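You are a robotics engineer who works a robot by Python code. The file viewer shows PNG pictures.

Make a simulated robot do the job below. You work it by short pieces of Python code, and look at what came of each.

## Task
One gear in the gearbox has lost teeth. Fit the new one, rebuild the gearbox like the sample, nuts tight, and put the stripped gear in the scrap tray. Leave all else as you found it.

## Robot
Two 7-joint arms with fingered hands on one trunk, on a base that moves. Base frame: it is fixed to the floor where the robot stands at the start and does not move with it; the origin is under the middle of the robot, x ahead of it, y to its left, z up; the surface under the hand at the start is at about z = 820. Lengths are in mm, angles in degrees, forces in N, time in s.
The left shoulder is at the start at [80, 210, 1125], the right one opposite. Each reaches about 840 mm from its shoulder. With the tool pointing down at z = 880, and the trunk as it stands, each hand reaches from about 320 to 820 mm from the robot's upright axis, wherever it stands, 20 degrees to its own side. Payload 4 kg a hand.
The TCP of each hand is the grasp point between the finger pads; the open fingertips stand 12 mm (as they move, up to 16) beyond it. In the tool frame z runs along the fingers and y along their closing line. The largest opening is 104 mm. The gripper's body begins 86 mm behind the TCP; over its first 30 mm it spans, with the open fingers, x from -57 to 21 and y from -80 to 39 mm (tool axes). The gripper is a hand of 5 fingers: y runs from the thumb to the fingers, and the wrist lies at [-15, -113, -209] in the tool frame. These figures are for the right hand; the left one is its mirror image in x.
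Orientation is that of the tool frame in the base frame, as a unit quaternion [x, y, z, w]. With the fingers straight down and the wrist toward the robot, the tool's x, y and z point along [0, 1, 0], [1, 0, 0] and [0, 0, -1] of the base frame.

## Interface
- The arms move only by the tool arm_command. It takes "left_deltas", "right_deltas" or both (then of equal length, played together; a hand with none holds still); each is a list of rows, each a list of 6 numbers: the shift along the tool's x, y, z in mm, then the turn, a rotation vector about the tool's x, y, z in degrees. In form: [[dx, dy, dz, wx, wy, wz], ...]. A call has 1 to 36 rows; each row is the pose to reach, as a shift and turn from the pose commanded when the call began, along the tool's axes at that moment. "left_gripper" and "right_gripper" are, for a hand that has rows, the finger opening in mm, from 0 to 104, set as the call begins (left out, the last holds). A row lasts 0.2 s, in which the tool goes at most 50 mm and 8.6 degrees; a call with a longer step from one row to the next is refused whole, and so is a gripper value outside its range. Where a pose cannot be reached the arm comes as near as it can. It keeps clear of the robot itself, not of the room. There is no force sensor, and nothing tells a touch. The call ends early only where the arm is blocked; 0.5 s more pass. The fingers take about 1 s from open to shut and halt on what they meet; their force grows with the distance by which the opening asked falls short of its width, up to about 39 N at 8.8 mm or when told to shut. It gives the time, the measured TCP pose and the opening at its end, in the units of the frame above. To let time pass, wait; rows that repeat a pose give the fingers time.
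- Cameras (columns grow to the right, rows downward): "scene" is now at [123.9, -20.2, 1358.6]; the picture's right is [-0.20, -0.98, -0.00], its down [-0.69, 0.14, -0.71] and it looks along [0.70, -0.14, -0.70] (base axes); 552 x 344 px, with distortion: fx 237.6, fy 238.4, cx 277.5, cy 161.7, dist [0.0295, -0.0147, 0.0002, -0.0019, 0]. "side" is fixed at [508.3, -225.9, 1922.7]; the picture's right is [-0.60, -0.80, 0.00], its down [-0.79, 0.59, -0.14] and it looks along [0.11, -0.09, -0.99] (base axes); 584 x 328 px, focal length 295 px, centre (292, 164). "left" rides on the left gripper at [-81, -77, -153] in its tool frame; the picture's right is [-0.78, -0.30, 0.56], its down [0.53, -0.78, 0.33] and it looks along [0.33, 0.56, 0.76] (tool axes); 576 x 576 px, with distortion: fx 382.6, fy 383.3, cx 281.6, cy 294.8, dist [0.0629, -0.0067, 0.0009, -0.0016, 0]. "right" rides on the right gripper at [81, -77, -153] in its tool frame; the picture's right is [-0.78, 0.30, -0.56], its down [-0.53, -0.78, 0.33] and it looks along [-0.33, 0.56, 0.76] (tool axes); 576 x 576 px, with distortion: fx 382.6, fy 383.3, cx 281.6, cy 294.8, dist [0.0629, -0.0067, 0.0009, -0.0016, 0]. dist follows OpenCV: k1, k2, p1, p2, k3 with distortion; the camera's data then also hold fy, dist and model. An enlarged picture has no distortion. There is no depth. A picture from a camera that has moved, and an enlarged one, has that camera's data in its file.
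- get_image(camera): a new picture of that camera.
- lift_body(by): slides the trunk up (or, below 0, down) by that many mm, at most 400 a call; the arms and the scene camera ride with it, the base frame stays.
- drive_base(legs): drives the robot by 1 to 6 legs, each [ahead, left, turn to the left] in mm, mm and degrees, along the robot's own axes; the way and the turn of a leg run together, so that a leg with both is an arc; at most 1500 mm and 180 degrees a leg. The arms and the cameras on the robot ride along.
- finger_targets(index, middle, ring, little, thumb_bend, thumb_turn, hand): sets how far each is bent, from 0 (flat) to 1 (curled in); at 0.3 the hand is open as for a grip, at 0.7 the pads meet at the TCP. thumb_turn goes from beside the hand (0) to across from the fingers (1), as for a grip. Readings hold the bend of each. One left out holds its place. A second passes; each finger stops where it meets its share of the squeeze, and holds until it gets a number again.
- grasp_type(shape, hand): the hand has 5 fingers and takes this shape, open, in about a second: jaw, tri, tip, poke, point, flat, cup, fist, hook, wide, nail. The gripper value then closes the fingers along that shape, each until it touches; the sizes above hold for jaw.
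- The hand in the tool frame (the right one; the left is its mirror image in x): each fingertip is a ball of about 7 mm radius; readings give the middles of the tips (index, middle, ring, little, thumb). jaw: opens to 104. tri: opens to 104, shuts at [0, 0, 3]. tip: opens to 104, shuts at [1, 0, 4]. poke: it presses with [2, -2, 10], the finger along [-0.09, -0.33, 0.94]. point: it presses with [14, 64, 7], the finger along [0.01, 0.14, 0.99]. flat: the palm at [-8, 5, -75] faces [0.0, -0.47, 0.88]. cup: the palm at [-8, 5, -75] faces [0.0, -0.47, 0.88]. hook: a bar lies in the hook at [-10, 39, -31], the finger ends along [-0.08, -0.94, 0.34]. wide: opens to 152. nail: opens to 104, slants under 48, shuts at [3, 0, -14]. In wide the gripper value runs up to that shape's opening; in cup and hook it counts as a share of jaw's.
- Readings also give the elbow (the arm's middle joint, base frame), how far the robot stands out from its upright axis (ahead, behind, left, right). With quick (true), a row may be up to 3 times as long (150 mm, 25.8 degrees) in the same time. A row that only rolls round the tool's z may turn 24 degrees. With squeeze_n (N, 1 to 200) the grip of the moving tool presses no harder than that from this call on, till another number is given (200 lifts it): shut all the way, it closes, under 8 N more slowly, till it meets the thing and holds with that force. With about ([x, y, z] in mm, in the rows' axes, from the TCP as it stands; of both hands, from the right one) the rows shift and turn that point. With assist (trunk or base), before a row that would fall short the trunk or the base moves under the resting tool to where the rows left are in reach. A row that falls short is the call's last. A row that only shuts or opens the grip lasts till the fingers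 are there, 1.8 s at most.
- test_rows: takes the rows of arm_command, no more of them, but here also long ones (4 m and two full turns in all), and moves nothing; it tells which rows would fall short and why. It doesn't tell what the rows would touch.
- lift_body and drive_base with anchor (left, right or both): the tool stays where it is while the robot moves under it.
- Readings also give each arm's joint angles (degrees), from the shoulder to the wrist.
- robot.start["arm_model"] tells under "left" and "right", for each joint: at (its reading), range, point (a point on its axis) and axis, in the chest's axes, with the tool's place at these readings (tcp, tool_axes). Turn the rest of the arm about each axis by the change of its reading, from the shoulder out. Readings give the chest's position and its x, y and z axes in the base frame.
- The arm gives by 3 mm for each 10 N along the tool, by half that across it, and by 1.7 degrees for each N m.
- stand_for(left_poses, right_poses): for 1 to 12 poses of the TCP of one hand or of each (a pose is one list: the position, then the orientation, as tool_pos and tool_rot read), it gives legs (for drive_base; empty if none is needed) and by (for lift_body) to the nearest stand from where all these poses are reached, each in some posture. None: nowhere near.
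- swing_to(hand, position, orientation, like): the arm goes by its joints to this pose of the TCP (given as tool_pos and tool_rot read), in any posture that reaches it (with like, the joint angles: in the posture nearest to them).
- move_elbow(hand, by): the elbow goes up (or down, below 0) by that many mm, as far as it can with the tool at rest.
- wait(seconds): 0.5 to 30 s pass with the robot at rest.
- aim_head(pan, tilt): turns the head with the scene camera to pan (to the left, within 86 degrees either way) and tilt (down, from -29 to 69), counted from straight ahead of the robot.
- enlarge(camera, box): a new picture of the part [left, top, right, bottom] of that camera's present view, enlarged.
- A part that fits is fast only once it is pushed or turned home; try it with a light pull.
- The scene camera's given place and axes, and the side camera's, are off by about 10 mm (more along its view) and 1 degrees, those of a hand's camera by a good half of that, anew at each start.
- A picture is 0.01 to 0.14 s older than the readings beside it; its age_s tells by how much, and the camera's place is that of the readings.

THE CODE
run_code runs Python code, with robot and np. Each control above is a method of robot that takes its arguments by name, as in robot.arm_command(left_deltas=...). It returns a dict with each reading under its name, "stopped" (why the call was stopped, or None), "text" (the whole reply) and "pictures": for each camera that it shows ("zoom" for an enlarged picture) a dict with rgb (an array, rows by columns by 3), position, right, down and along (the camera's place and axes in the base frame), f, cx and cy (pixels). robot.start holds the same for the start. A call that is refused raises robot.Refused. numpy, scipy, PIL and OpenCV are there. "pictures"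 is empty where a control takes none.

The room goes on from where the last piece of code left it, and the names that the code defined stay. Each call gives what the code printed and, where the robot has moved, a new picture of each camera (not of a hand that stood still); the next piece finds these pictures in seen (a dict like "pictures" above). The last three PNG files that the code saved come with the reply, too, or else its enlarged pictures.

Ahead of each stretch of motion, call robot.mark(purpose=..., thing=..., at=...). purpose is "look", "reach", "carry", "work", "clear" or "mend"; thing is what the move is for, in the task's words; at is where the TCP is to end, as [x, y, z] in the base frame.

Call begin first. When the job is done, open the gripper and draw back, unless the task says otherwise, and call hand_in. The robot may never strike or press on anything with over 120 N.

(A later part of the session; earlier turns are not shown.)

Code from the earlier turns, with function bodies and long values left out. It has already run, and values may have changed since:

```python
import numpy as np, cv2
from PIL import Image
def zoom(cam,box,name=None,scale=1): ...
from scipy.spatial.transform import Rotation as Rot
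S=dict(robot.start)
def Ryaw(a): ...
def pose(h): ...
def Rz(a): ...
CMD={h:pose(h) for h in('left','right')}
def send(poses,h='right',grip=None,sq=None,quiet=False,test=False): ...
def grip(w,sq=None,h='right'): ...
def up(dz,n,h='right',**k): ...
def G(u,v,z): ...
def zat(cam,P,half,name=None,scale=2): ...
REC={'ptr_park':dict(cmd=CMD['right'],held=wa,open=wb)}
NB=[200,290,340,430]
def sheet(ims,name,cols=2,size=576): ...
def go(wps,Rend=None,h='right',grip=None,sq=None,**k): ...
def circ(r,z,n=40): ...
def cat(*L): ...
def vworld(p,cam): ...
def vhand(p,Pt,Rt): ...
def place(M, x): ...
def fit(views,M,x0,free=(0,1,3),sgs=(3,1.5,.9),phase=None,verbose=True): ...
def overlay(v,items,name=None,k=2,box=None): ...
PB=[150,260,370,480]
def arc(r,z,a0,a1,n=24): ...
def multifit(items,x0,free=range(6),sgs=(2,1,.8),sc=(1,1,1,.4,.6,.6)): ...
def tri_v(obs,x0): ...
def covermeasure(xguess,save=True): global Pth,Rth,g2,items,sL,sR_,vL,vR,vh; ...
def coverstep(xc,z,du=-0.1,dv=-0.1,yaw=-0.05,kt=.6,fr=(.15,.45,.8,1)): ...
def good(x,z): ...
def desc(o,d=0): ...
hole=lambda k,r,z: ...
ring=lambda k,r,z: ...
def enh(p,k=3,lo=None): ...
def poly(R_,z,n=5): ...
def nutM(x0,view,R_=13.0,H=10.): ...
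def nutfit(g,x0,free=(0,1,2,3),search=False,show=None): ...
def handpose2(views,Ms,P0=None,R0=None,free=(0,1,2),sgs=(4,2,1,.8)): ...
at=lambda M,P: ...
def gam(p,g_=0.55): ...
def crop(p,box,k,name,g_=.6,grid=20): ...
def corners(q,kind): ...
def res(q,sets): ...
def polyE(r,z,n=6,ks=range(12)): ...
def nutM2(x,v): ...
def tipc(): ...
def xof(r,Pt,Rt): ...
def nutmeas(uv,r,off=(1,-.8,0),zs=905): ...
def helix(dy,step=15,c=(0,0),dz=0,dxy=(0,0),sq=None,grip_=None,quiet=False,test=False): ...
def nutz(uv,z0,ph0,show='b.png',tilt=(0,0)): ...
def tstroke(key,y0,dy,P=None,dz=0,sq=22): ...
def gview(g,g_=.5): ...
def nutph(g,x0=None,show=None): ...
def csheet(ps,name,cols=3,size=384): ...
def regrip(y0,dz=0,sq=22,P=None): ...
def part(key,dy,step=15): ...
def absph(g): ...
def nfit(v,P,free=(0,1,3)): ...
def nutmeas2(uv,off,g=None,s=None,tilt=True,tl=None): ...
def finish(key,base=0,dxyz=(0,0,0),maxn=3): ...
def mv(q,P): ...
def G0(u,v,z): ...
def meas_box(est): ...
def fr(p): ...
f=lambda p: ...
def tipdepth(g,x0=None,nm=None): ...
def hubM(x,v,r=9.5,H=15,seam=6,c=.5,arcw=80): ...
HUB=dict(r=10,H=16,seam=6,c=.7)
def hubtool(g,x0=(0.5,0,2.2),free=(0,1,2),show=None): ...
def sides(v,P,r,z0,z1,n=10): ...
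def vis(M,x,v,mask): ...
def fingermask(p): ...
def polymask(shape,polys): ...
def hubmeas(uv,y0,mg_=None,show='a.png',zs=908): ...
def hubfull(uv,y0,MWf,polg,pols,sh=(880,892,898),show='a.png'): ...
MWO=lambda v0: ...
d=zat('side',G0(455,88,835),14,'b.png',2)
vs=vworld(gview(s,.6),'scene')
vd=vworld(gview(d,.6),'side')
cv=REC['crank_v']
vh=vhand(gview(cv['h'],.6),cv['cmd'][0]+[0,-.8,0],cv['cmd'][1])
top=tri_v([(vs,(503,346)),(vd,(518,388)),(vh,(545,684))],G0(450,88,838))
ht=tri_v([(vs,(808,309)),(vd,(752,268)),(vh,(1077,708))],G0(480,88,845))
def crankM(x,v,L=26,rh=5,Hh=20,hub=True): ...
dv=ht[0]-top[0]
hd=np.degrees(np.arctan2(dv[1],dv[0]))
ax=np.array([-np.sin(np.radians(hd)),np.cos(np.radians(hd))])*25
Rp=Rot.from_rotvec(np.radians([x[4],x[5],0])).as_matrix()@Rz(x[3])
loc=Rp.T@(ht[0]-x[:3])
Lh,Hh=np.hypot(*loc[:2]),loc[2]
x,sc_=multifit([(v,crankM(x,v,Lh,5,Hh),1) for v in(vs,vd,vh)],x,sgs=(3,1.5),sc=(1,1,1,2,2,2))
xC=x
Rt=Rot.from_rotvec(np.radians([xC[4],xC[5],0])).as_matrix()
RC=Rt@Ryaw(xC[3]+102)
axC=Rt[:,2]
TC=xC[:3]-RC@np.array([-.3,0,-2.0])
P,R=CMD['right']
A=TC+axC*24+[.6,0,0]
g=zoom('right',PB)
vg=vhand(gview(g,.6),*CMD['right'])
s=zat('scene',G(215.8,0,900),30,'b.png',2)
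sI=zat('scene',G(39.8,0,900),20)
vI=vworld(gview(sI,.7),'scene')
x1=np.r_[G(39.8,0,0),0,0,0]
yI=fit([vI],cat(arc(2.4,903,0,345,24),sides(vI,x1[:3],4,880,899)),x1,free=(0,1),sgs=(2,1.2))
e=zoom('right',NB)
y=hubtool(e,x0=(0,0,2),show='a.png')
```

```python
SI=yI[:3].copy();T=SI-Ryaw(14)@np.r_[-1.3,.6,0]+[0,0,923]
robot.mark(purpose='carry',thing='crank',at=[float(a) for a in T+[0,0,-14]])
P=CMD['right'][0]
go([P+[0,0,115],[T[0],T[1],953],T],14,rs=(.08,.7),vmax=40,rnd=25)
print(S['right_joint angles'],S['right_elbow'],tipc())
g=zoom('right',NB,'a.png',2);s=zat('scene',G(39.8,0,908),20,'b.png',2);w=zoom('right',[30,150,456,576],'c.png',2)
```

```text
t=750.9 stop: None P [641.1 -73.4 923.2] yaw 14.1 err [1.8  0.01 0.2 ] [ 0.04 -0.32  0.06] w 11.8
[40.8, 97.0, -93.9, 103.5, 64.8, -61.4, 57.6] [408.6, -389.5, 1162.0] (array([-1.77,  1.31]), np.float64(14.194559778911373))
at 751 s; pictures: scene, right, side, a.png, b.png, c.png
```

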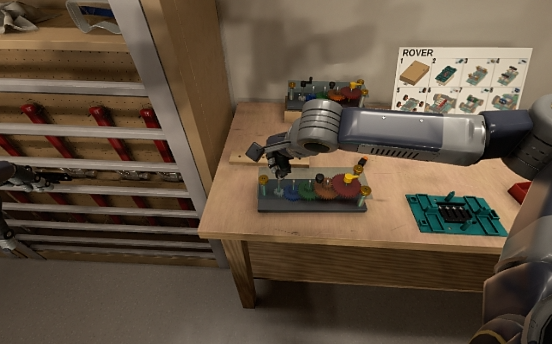

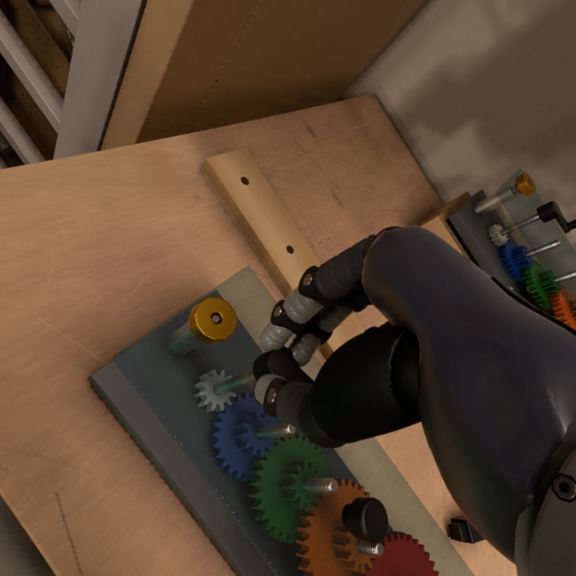

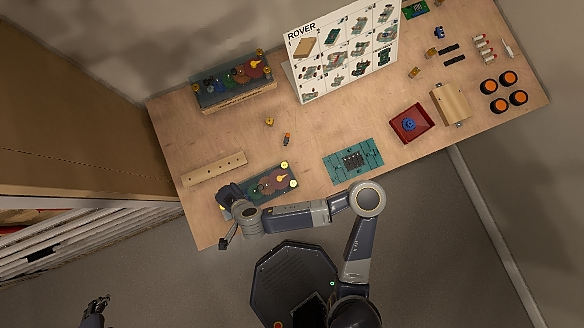

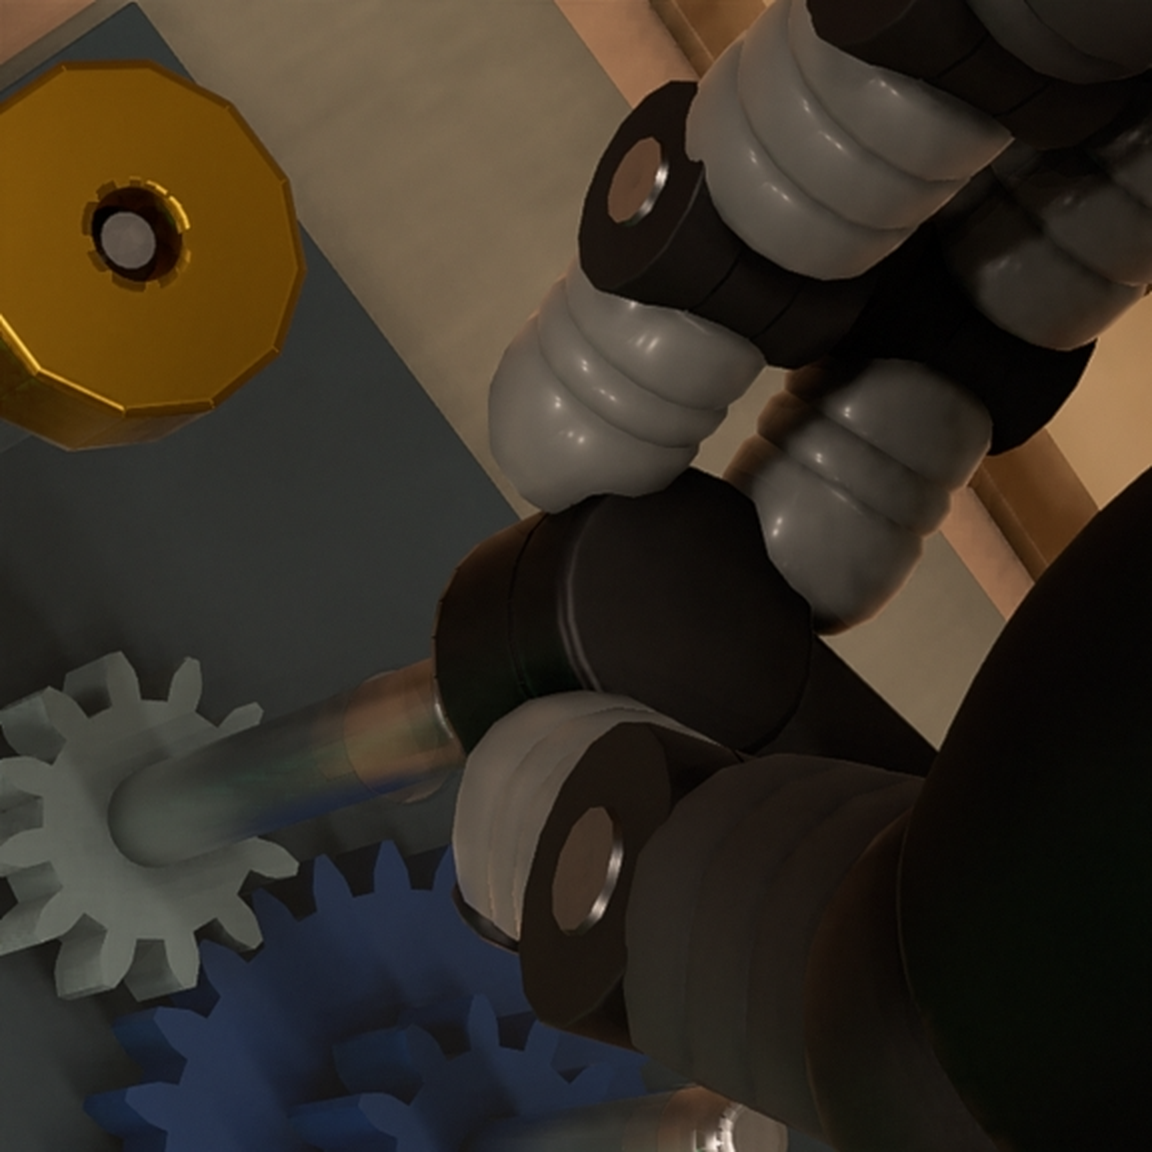

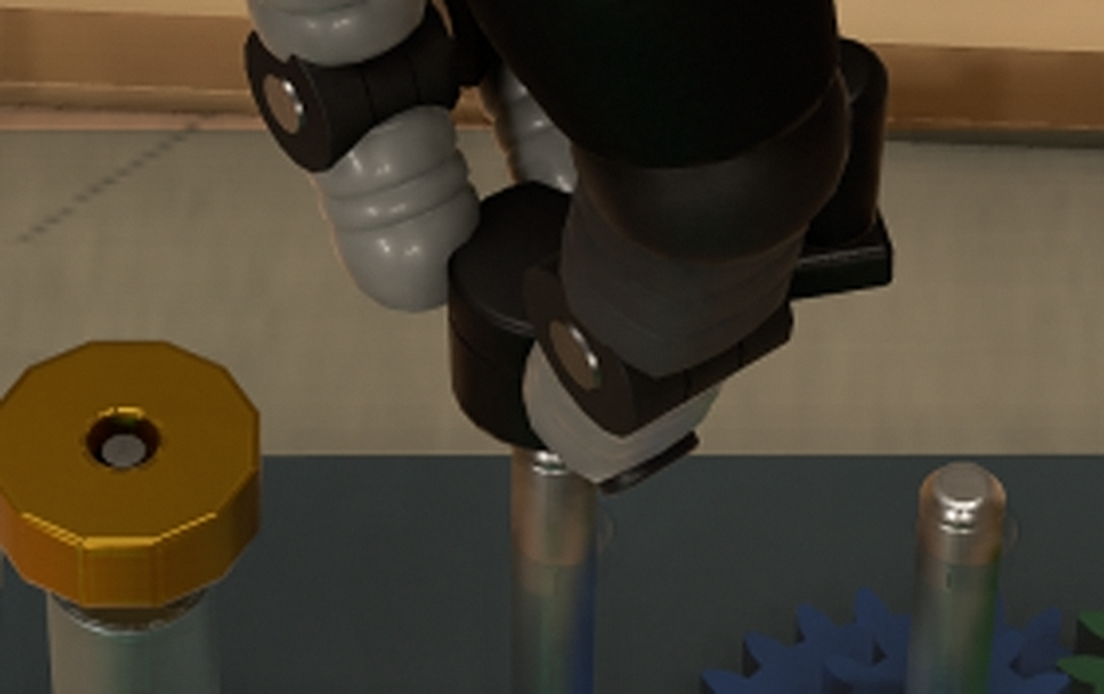

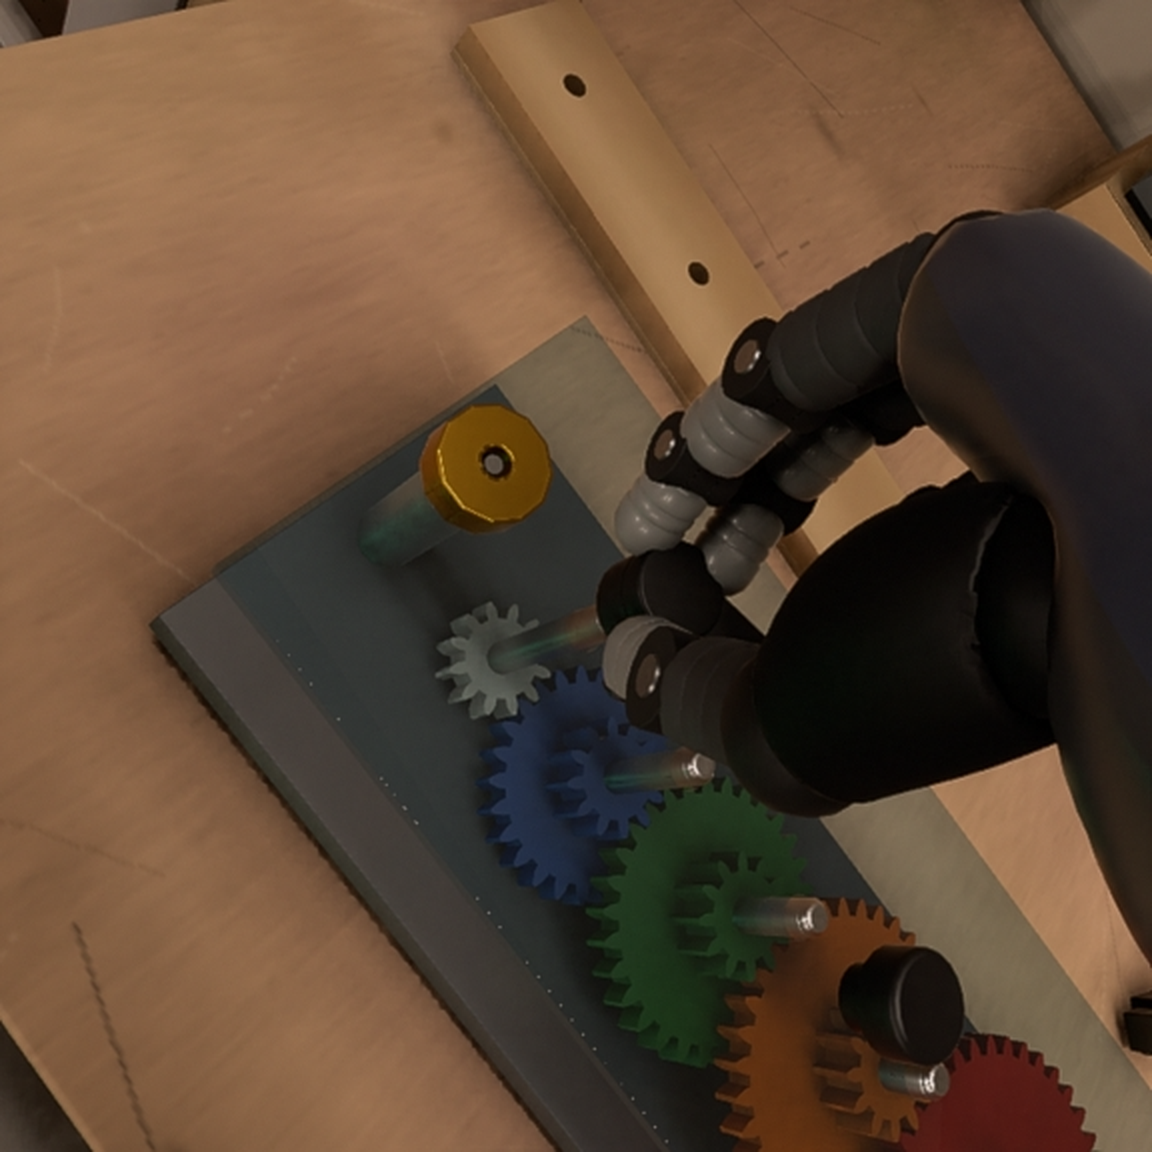

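```python
xL=np.r_[G(0,0,901),18.6+15,0,0]
MWI=lambda v0:cat(place(nutM2(xL,v0),xL),at(circ(2.4,0,20),G(119.8,0,894.5)),at(circ(2.4,0,20),G(165.8,0,894.5)),at(circ(2.4,0,20),G(77.8,0,894.5)))
polgI=[[(450,780),(475,735),(570,684),(650,698),(745,745),(1152,745),(1152,1152),(400,1152)],[(490,480),(545,522),(605,502),(665,495),(695,450),(600,380)],[(750,490),(765,560),(815,625),(900,600),(800,450)]]
polsI=[[(570,185),(555,255),(520,262),(520,400),(535,450),(600,520),(900,500),(900,100)],[(490,190),(475,235),(445,262),(400,230),(450,180)]]
y,ysh,g,s,Ph,Rh=hubfull((39.8,0),np.r_[G(39.8,0,923),0,0,0],MWI,polgI,polsI,sh=(880,897,898))
print('shaft (earlier, scene)',yI[:3]-G(39.8,0,0));im=tipdepth(zoom('right',[140,250,280,390]),x0=[0,42,-22]);Image.fromarray(im).save('b.png')
```

```text
hand vs CMD [-0.19 -0.95  1.78] [0. 0. 0.] score 1.86
shaft [-0.42 -0.02  0.  ] 2.22
[  1.58  -0.78 924.66] [0. 0.] 2.66 tool [-1.24  2.04  0.13] bottom vs shaft [  2.    -0.77 908.66]
[  2.8   -0.31 923.43] [-4.93  1.38] 2.73 tool [-1.07  3.33  1.37] bottom vs shaft [  2.83  -1.67 907.5 ]
shaft (earlier, scene) [ 0.39 -0.25  0.  ]
tip below top 0.05 score 1.00 [37.9, 3.4, 24.4] 14.3
at 751 s; pictures: a.png, b.png
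```

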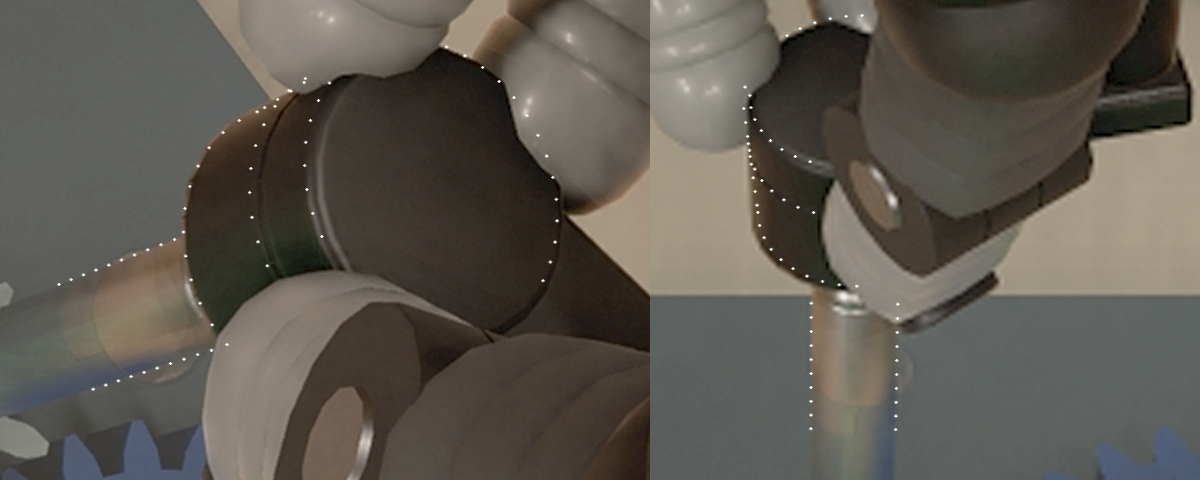

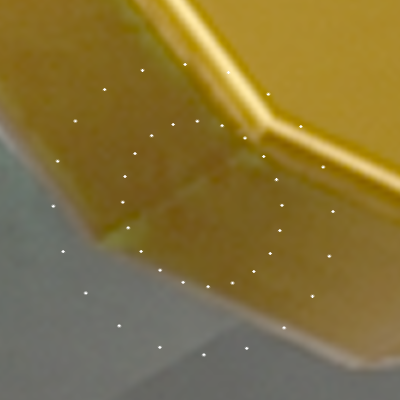

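```python
def silM(x,v,r=10,H=16,c=.7):
    Rp=Rot.from_rotvec(np.radians([x[4],x[5],0])).as_matrix()@Rz(x[3]);C=Rp.T@(v.P-x[:3]);a=np.degrees(np.arctan2(C[1],C[0]))
    L=[arc(r-.25,-.25,a+95,a+265,30),arc(r-.2,-H+.3,a-88,a+88,30)]
    for sg in(-1,1):
        b=np.radians(a+sg*89);z=np.linspace(-1.5,-H+1.5,12);L.append((np.c_[np.full(12,r*np.cos(b)),np.full(12,r*np.sin(b)),z],np.tile([0,0,1.],(12,1))))
    return cat(*L)
def crankfull(y0,polg,pols,show='a.png',free=(0,1,2,3,4,5)):
    g=zoom('right',NB);s=zat('scene',G(39.8,0,908),20);w=zoom('right',[30,150,456,576]);n=zoom('right',[150,260,290,400])
    vs=vworld(gview(s,.6),'scene')
    xl=fit([vs],nutM2(xL,vs),xL,free=(0,1,3),sgs=(2,1.2),verbose=False)
    x1=np.r_[G(39.8,0,0),0,0,0];Ss=sides(vs,x1[:3],4,880,898);ys_=fit([vs],Ss,x1,free=(1,),sgs=(2,1.2),verbose=False);print('scene: nut L',np.round(xl[:3]-xL[:3],2),'shaft y',np.round(ys_[:3]-x1[:3],2))
    Pr,Rr=pose('right');P0=Pr+[-1.5,.5,0];v0=vhand(w,P0,Rr)
    MW=cat(place(nutM2(xl,v0),xl),at(circ(2.4,0,20),G(119.8,0,894.5)),at(circ(2.4,0,20),G(165.8,0,894.5)),at(circ(2.4,0,20),G(77.8,0,894.5)))
    Ph,Rh,(vw,vn)=handpose2([gview(w,.7),gview(n,.7)],[MW,place(nutM2(xl,v0),xl)],P0=P0,R0=Rr,free=(0,1),sgs=(4,2,.9))
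    Ph,Rh,(vw,vn)=handpose2([gview(w,.7),gview(n,.7)],[MW,place(nutM2(xl,v0),xl)],P0=Ph,R0=Rr,free=range(6),sgs=(1.5,.9))
    vg=vhand(gview(g,.5),Ph,Rh);Sg=sides(vg,x1[:3],4,875,897)
    ysh,sc_=multifit([(vg,Sg,1),(vs,Ss,1)],x1,free=(0,1),sgs=(2,1.2));print('shaft',np.round(ysh[:3]-G(39.8,0,0),2),'%.2f'%sc_)
    Mg=vis(silM(y0,vg),y0,vg,polymask(g['rgb'].shape,polg));Ms=vis(silM(y0,vs),y0,vs,polymask(s['rgb'].shape,pols))
    y,sc_=multifit([(vg,Mg,1),(vs,Ms,1)],y0,free=(0,1,2),sgs=(4,2,1.),sc=(1,1,1,1.5,2,2));print('upright',np.round(y[:3]-ysh[:3],2),'%.2f'%sc_,'tool',(y[:3]-Ph)@Rh)
    y,sc_=multifit([(vg,Mg,1),(vs,Ms,1)],y,free=(0,1,2,4,5),sgs=(1.5,1.),sc=(1,1,1,1.5,2,2));bot=place((np.array([[0,0,-16.]]),)*2,y)[0][0]
    print('tilted',np.round(y[:3]-ysh[:3],2),y[3:],'%.2f'%sc_,'tool',(y[:3]-Ph)@Rh,'bottom vs shaft',bot-ysh[:3])
    a=overlay(vg,[place(Mg,y)[0],place(Sg,ysh)[0]],box=(250,420,900,900));b=overlay(vs,[place(Ms,y)[0],place(Ss,ysh)[0],place(crankM(y,vs,Lh,5,Hh+.5,hub=False),y)[0]],box=(350,20,950,500))
    Image.fromarray(np.hstack([a,b])).save(show);overlay(vn,[place(nutM2(xl,v0),xl)[0]],'b.png');return y,ysh,g,s,Ph,Rh,vg,vs
y,ysh,g,s,Ph,Rh,vg,vs=crankfull(np.r_[G(39.8,0,923.5)+[1,-.5,0],-85,0,0],polgI,polsI)
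```

```text
scene: nut L [ 0.18 -0.12  0.  ] shaft y [ 0.   -0.15  0.  ]
hand vs CMD [ 0.32 -0.86  0.2 ] [0. 0. 0.] score 4.30
hand vs CMD [ 0.25 -0.83  0.3 ] [ 0.05  0.39 -0.22] score 4.37
shaft [ 0.53 -0.32  0.  ] 2.12
upright [  2.01  -0.59 922.72] 4.86 tool [-1.59  2.49  0.57]
tilted [  2.23  -0.54 922.74] [-85.    -0.49   1.62] 4.97 tool [-1.59  2.72  0.56] bottom vs shaft [  1.78  -0.68 906.75]
at 751 s; pictures: a.png, b.png
```

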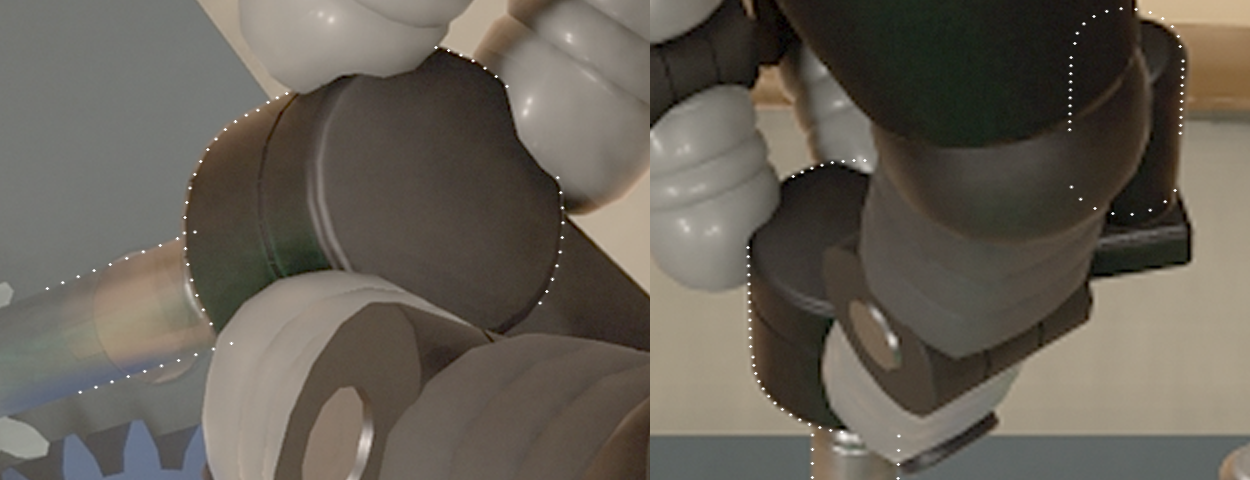

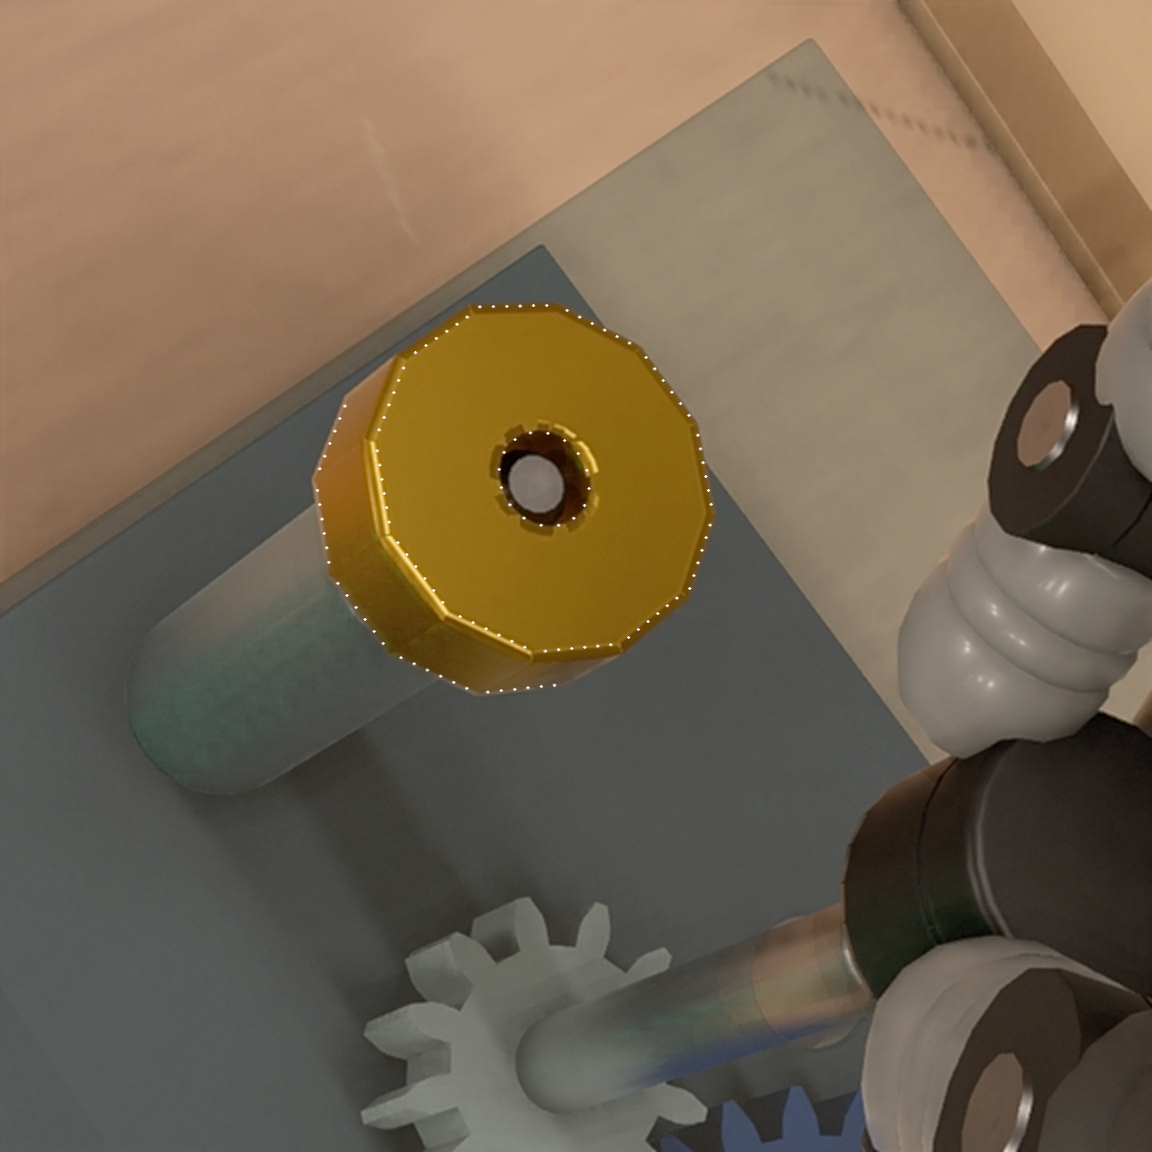

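```python
P0,R=CMD['right'];d=np.array([-1.85,.65,0])
send([(P0+d*.8+[0,0,-1.5],R),(P0+d+[0,0,-3],R)])
sh=lambda ps,dx,dy:[[(a+dx,b+dy) for a,b in p] for p in ps]
y,ysh,g,s,Ph,Rh,vg,vs=crankfull(np.r_[y[:3]+d+[0,0,-3],-88,0,0],polgI,sh(polsI,-4,36))
```

```text
t=751.5 stop: None P [639.3 -73.  920.6] yaw 14.1 err [ 1.85 -0.24  0.6 ] [ 0.04 -0.32  0.06] w 11.8
scene: nut L [ 0.25 -0.13  0.  ] shaft y [ 0.   -0.09  0.  ]
hand vs CMD [ 0.42 -0.12  0.6 ] [0. 0. 0.] score 4.26
hand vs CMD [ 0.47 -0.12  0.39] [ 0.06  0.35 -0.28] score 4.36
shaft [ 0.37 -0.17  0.  ] 2.03
upright [  0.8    0.51 919.55] 4.60 tool [-1.75  2.73  0.84]
tilted [  0.85   0.72 919.85] [-88.    -0.84   1.98] 4.66 tool [-1.56  2.83  0.54] bottom vs shaft [  0.3    0.48 903.86]
at 752 s; pictures: scene, right, side, a.png, b.png
```

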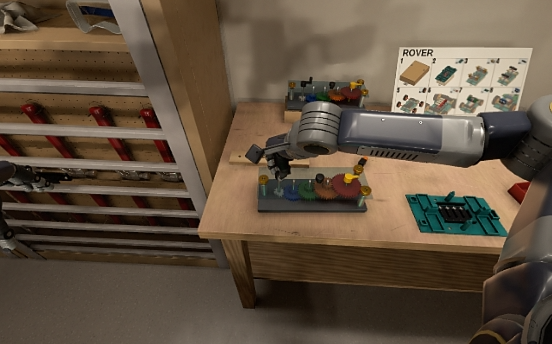

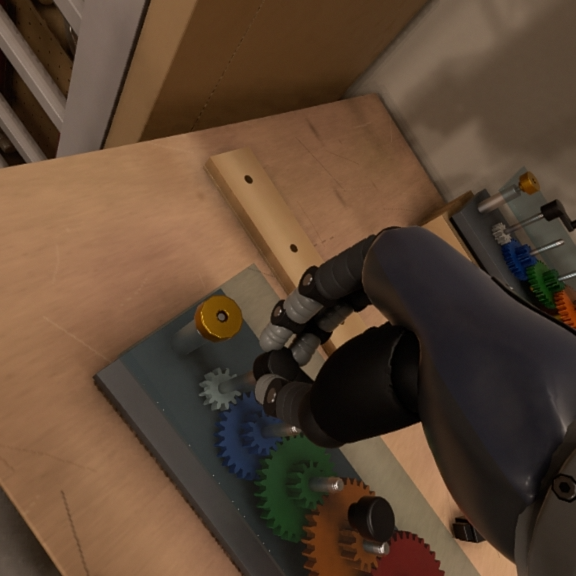

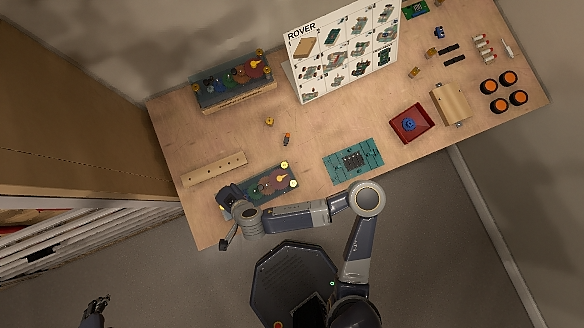

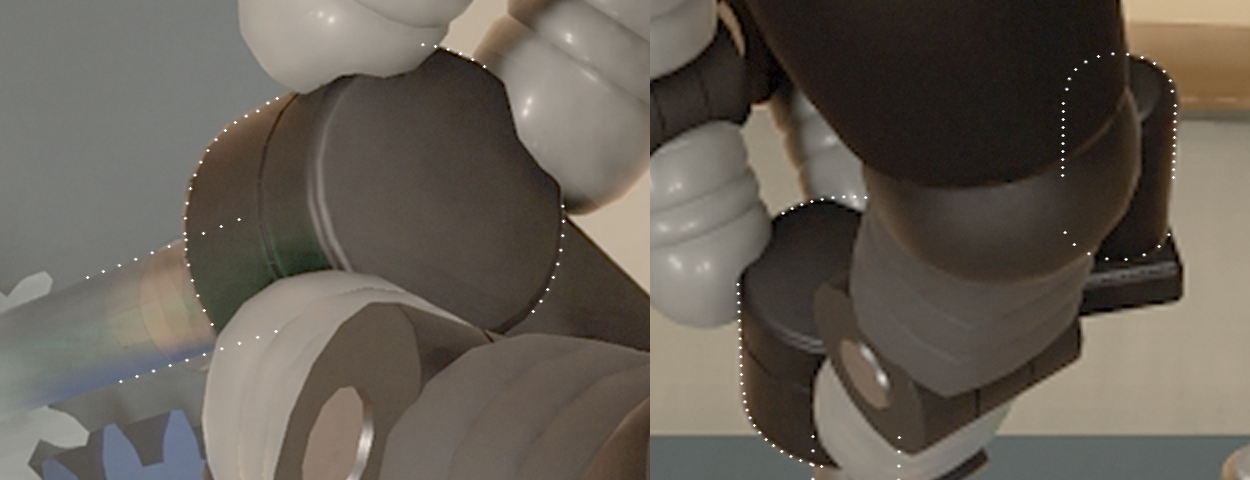

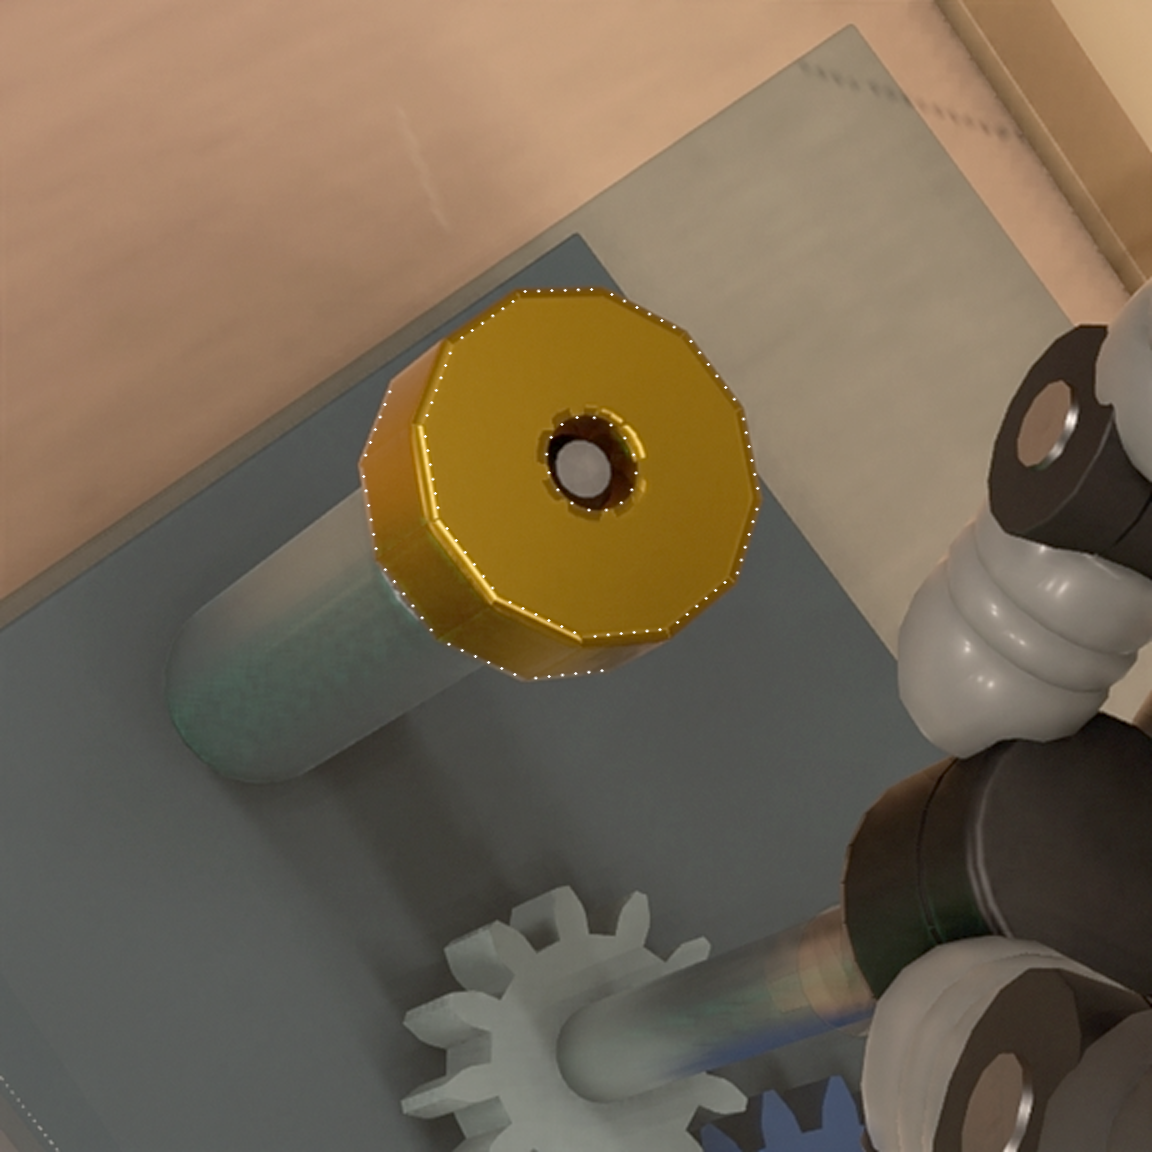

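```python
P0,R=CMD['right'];d=np.array([-.55,-.4,0])
send([(P0+d+[0,0,-1],R),(P0+d+[0,0,-3.5],R),(P0+d+[0,0,-6],R)])
def crankz(z0,dy):
    s=zat('scene',G(39.8,0,908),20);vs=vworld(gview(s,.6),'scene');g=zoom('right',NB);best=None
    for dz in(-2,0,2,4):
        y0=np.r_[ysh[:2],z0+dz,-88,0,0];Ms=vis(silM(y0,vs),y0,vs,polymask(s['rgb'].shape,sh(polsI,-4,dy)))
        y=fit([vs],Ms,y0,free=(1,2),sgs=(3,1.2),verbose=False);sc=vs.score(*place(Ms,y),1.2)
        if best is None or sc>best[0]:best=(sc,y,Ms)
    sc,y,Ms=best;print(' scene: hub top z %.2f dy %.2f score %.2f'%(y[2],y[1]-ysh[1],sc))
    b=overlay(vs,[place(Ms,y)[0]],box=(350,120,950,600));a=cv2.resize(gam(g,.6),None,fx=2,fy=2,interpolation=cv2.INTER_CUBIC)[420:900,250:900]
    Image.fromarray(np.hstack([a,b])).save('a.png');return y
y=crankz(914,80);print(tipc(),CMD['right'][0])
```

```text
t=752.4 stop: None P [638.1 -73.2 914.1] yaw 14.1 err [ 1.2  -0.04  0.1 ] [ 0.15 -0.55  0.13] w 11.9
 scene: hub top z 914.77 dy -0.16 score 2.39
(array([-1.55,  0.3 ]), np.float64(14.210808362771292)) [636.9  -73.16 914.  ]
at 752 s; pictures: scene, right, side, a.png
```

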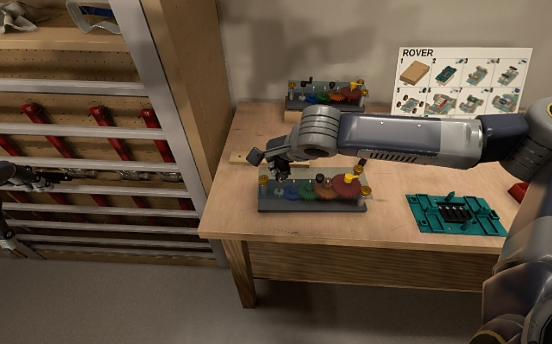

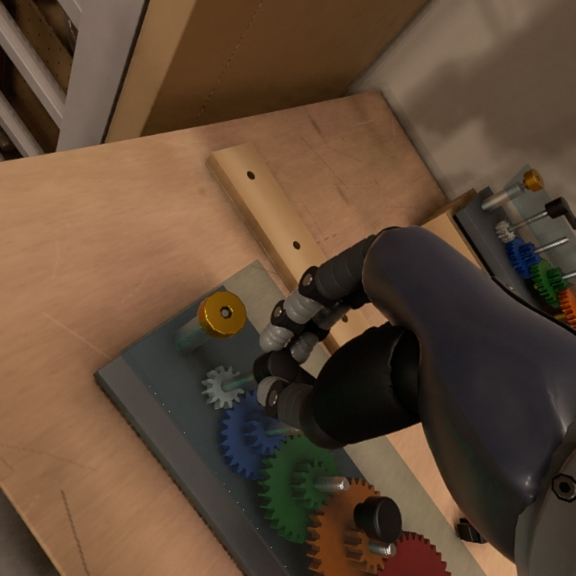

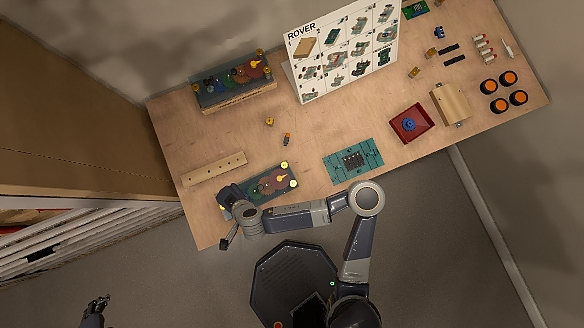

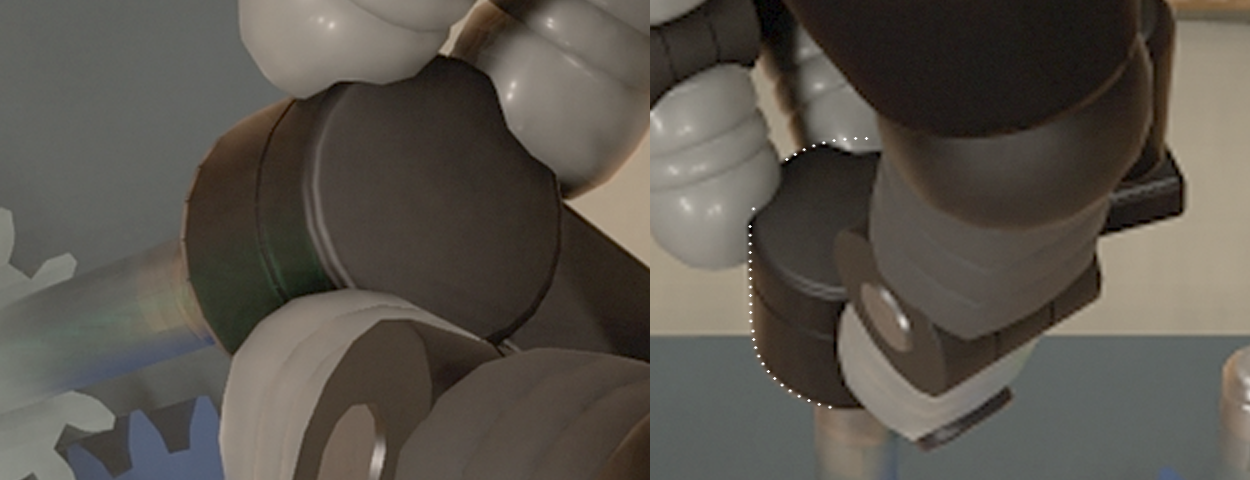

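```python
robot.mark(purpose='work',thing='crank',at=[float(a) for a in CMD['right'][0]+[0,0,-6]])
helix(-22,7,c=(-1.6,1.5),dz=-10.5)
g=zoom('right',NB,'a.png',2);s=zat('scene',G(39.8,0,908),20,'b.png',2);print(tipc(),CMD['right'][0]);hubtool(g,x0=(1,-1.5,0));
```

```text
t=753.8 stop: None P [639.2 -73.9 907.6] yaw -8.2 err [ 1.72 -1.35  4.1 ] [ 0.14 -0.33 -0.19] w 11.1
(array([-1.88,  0.61]), np.float64(14.54723271236336)) [637.48 -72.55 903.5 ]
 hub in tool [-1.8  2.4 -0.3] tilt [0. 0.] score 1.19
at 754 s; pictures: scene, right, side, a.png, b.png
```

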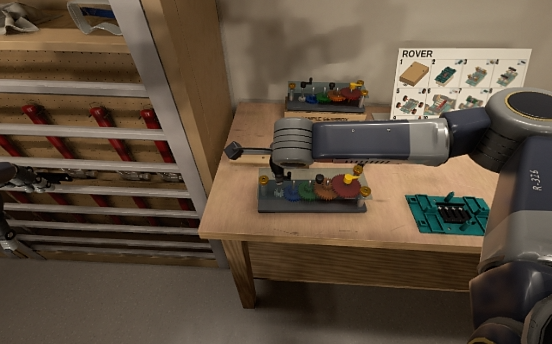

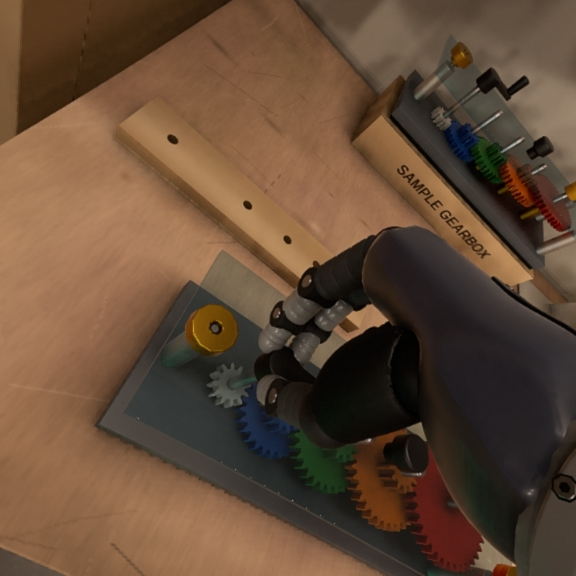

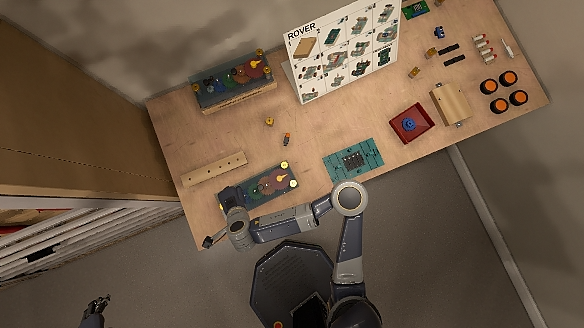

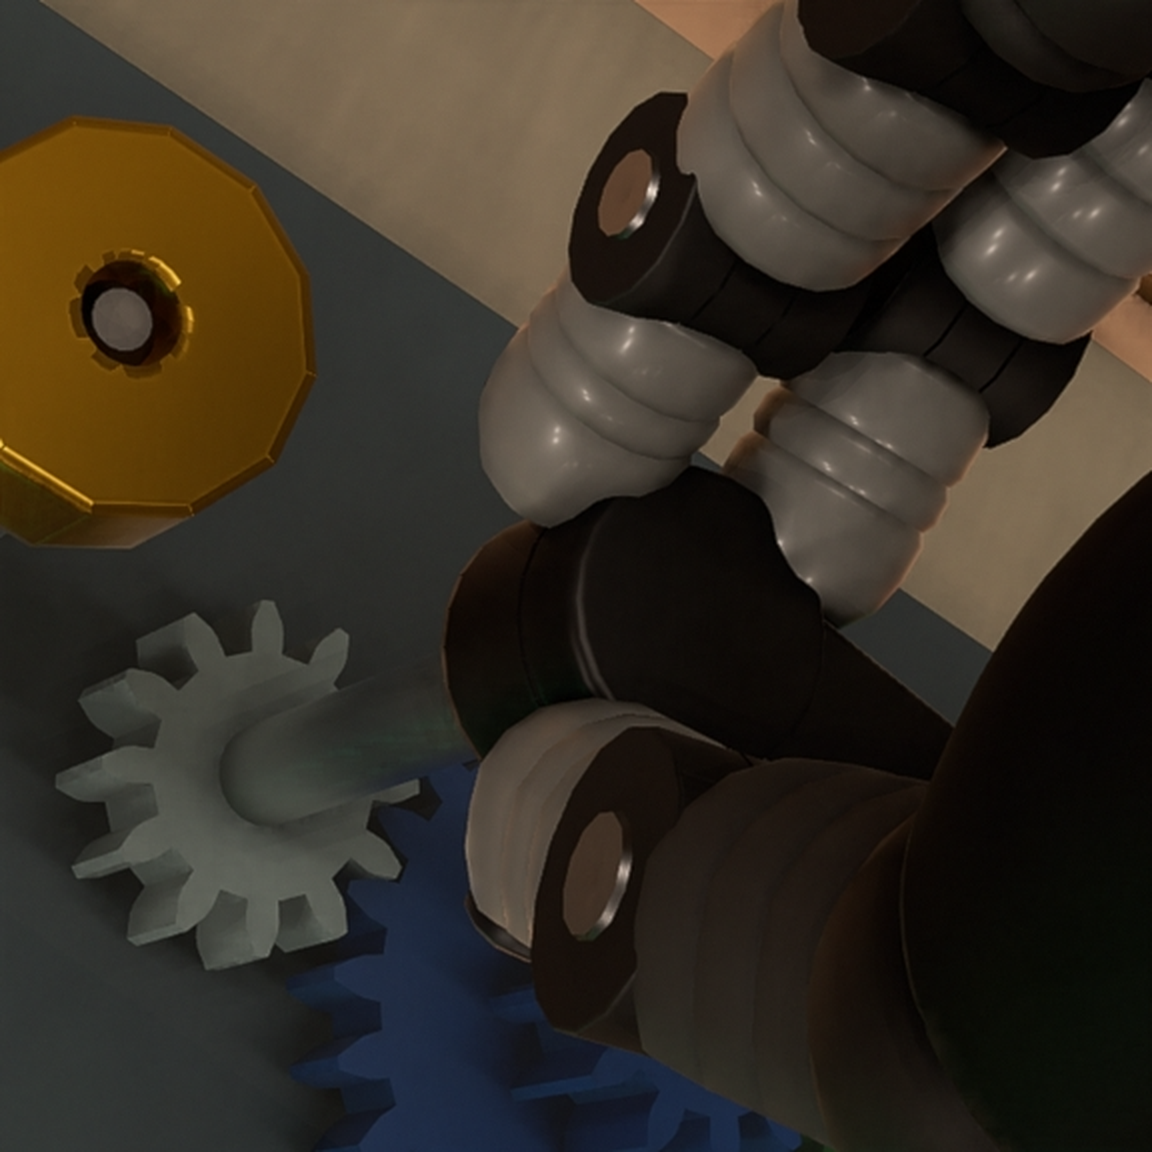

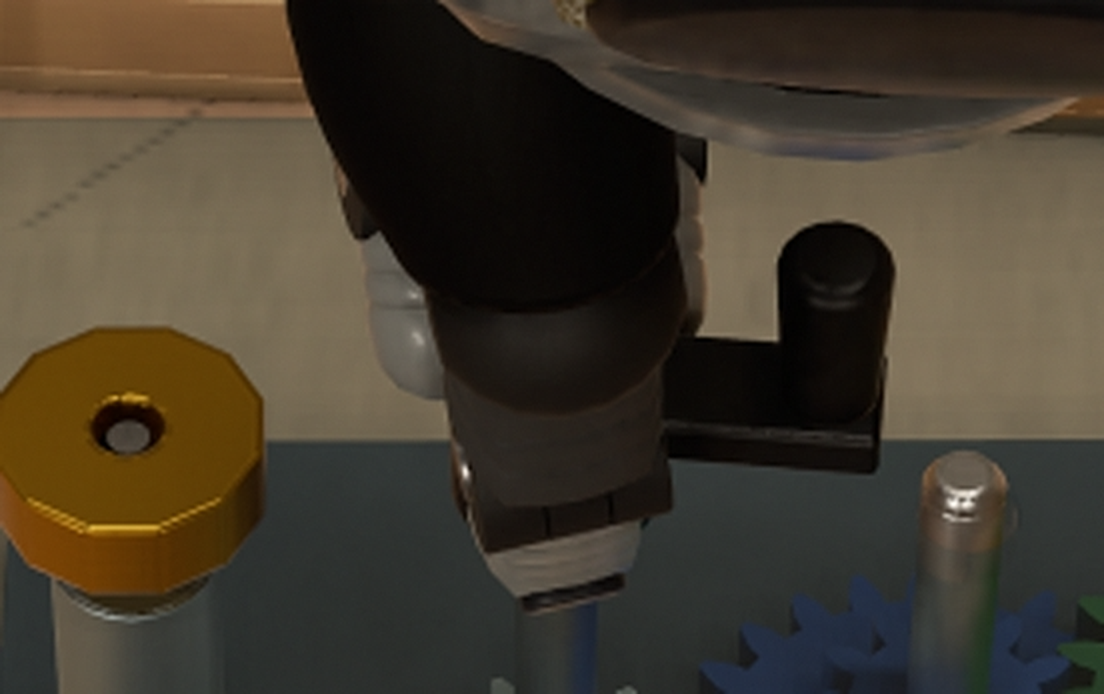

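```python
s0=s;up(-2.2,2);s=zat('scene',G(39.8,0,908),20)
def handlez(s):
    v=vworld(gview(s,.6),'scene');x=np.r_[ysh[:2],909,-104,0,0];M=crankM(x,v,Lh,5,Hh+.5,hub=False)
    y=fit([v],M,x,free=(1,2),sgs=(4,2,1.2),verbose=False);return y[:3]
print(handlez(s0),handlez(s))
```

```text
t=754.5 stop: None P [639.1 -74.  907.2] yaw -8.2 err [ 1.62 -1.45  5.9 ] [ 0.14 -0.33 -0.19] w 11.1
[640.18 -74.35 907.63] [640.18 -74.38 906.76]
at 755 s; pictures: scene, side, 1606_zoom.png
```

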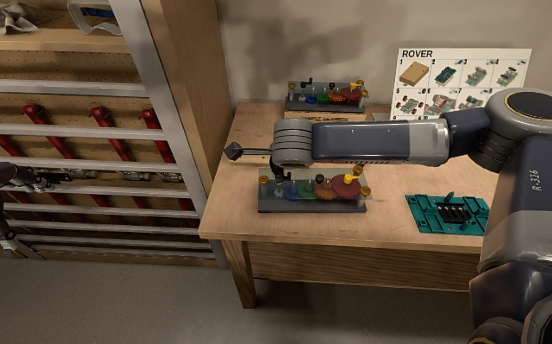

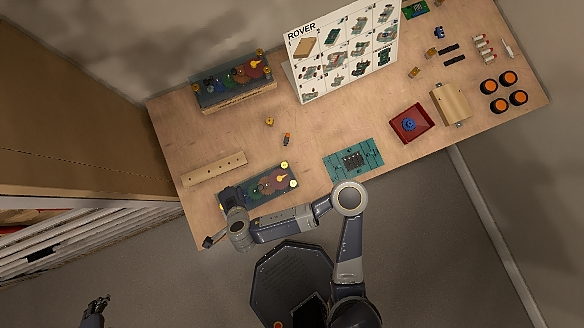

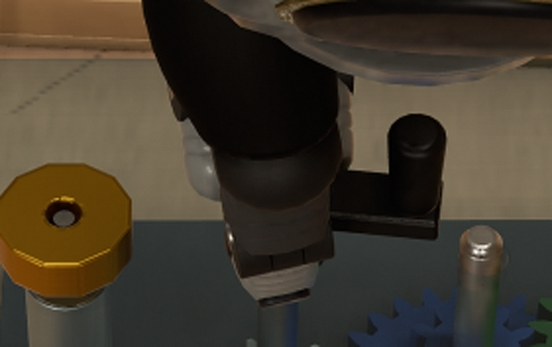

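```python
P,R=CMD['right'];T=np.array([520,-400,1010.])
robot.mark(purpose='clear',thing='crank',at=[float(a) for a in T])
send([(P+[0,0,5.5],R)],grip=36,sq=18,quiet=True);e=zoom('right',NB);REC['crank_set']=e
go([P+[0,0,85],T],10,rs=(.2,1),vmax=42,rnd=30)
s=zat('scene',G(125,0,870),75,'a.png',2);sm=zat('scene',G0(125,410,900),60,'b.png',2);d=zat('side',G(125,0,870),55,'c.png',2)
```

```text
t=758.7 stop: None P [ 519.9 -401.3 1011.7] yaw 9.8 err [-0.1 -1.3  1.7] [-0.06 -0.25 -0.18] w 35.2
at 759 s; pictures: scene, right, side, a.png, b.png, c.png
```

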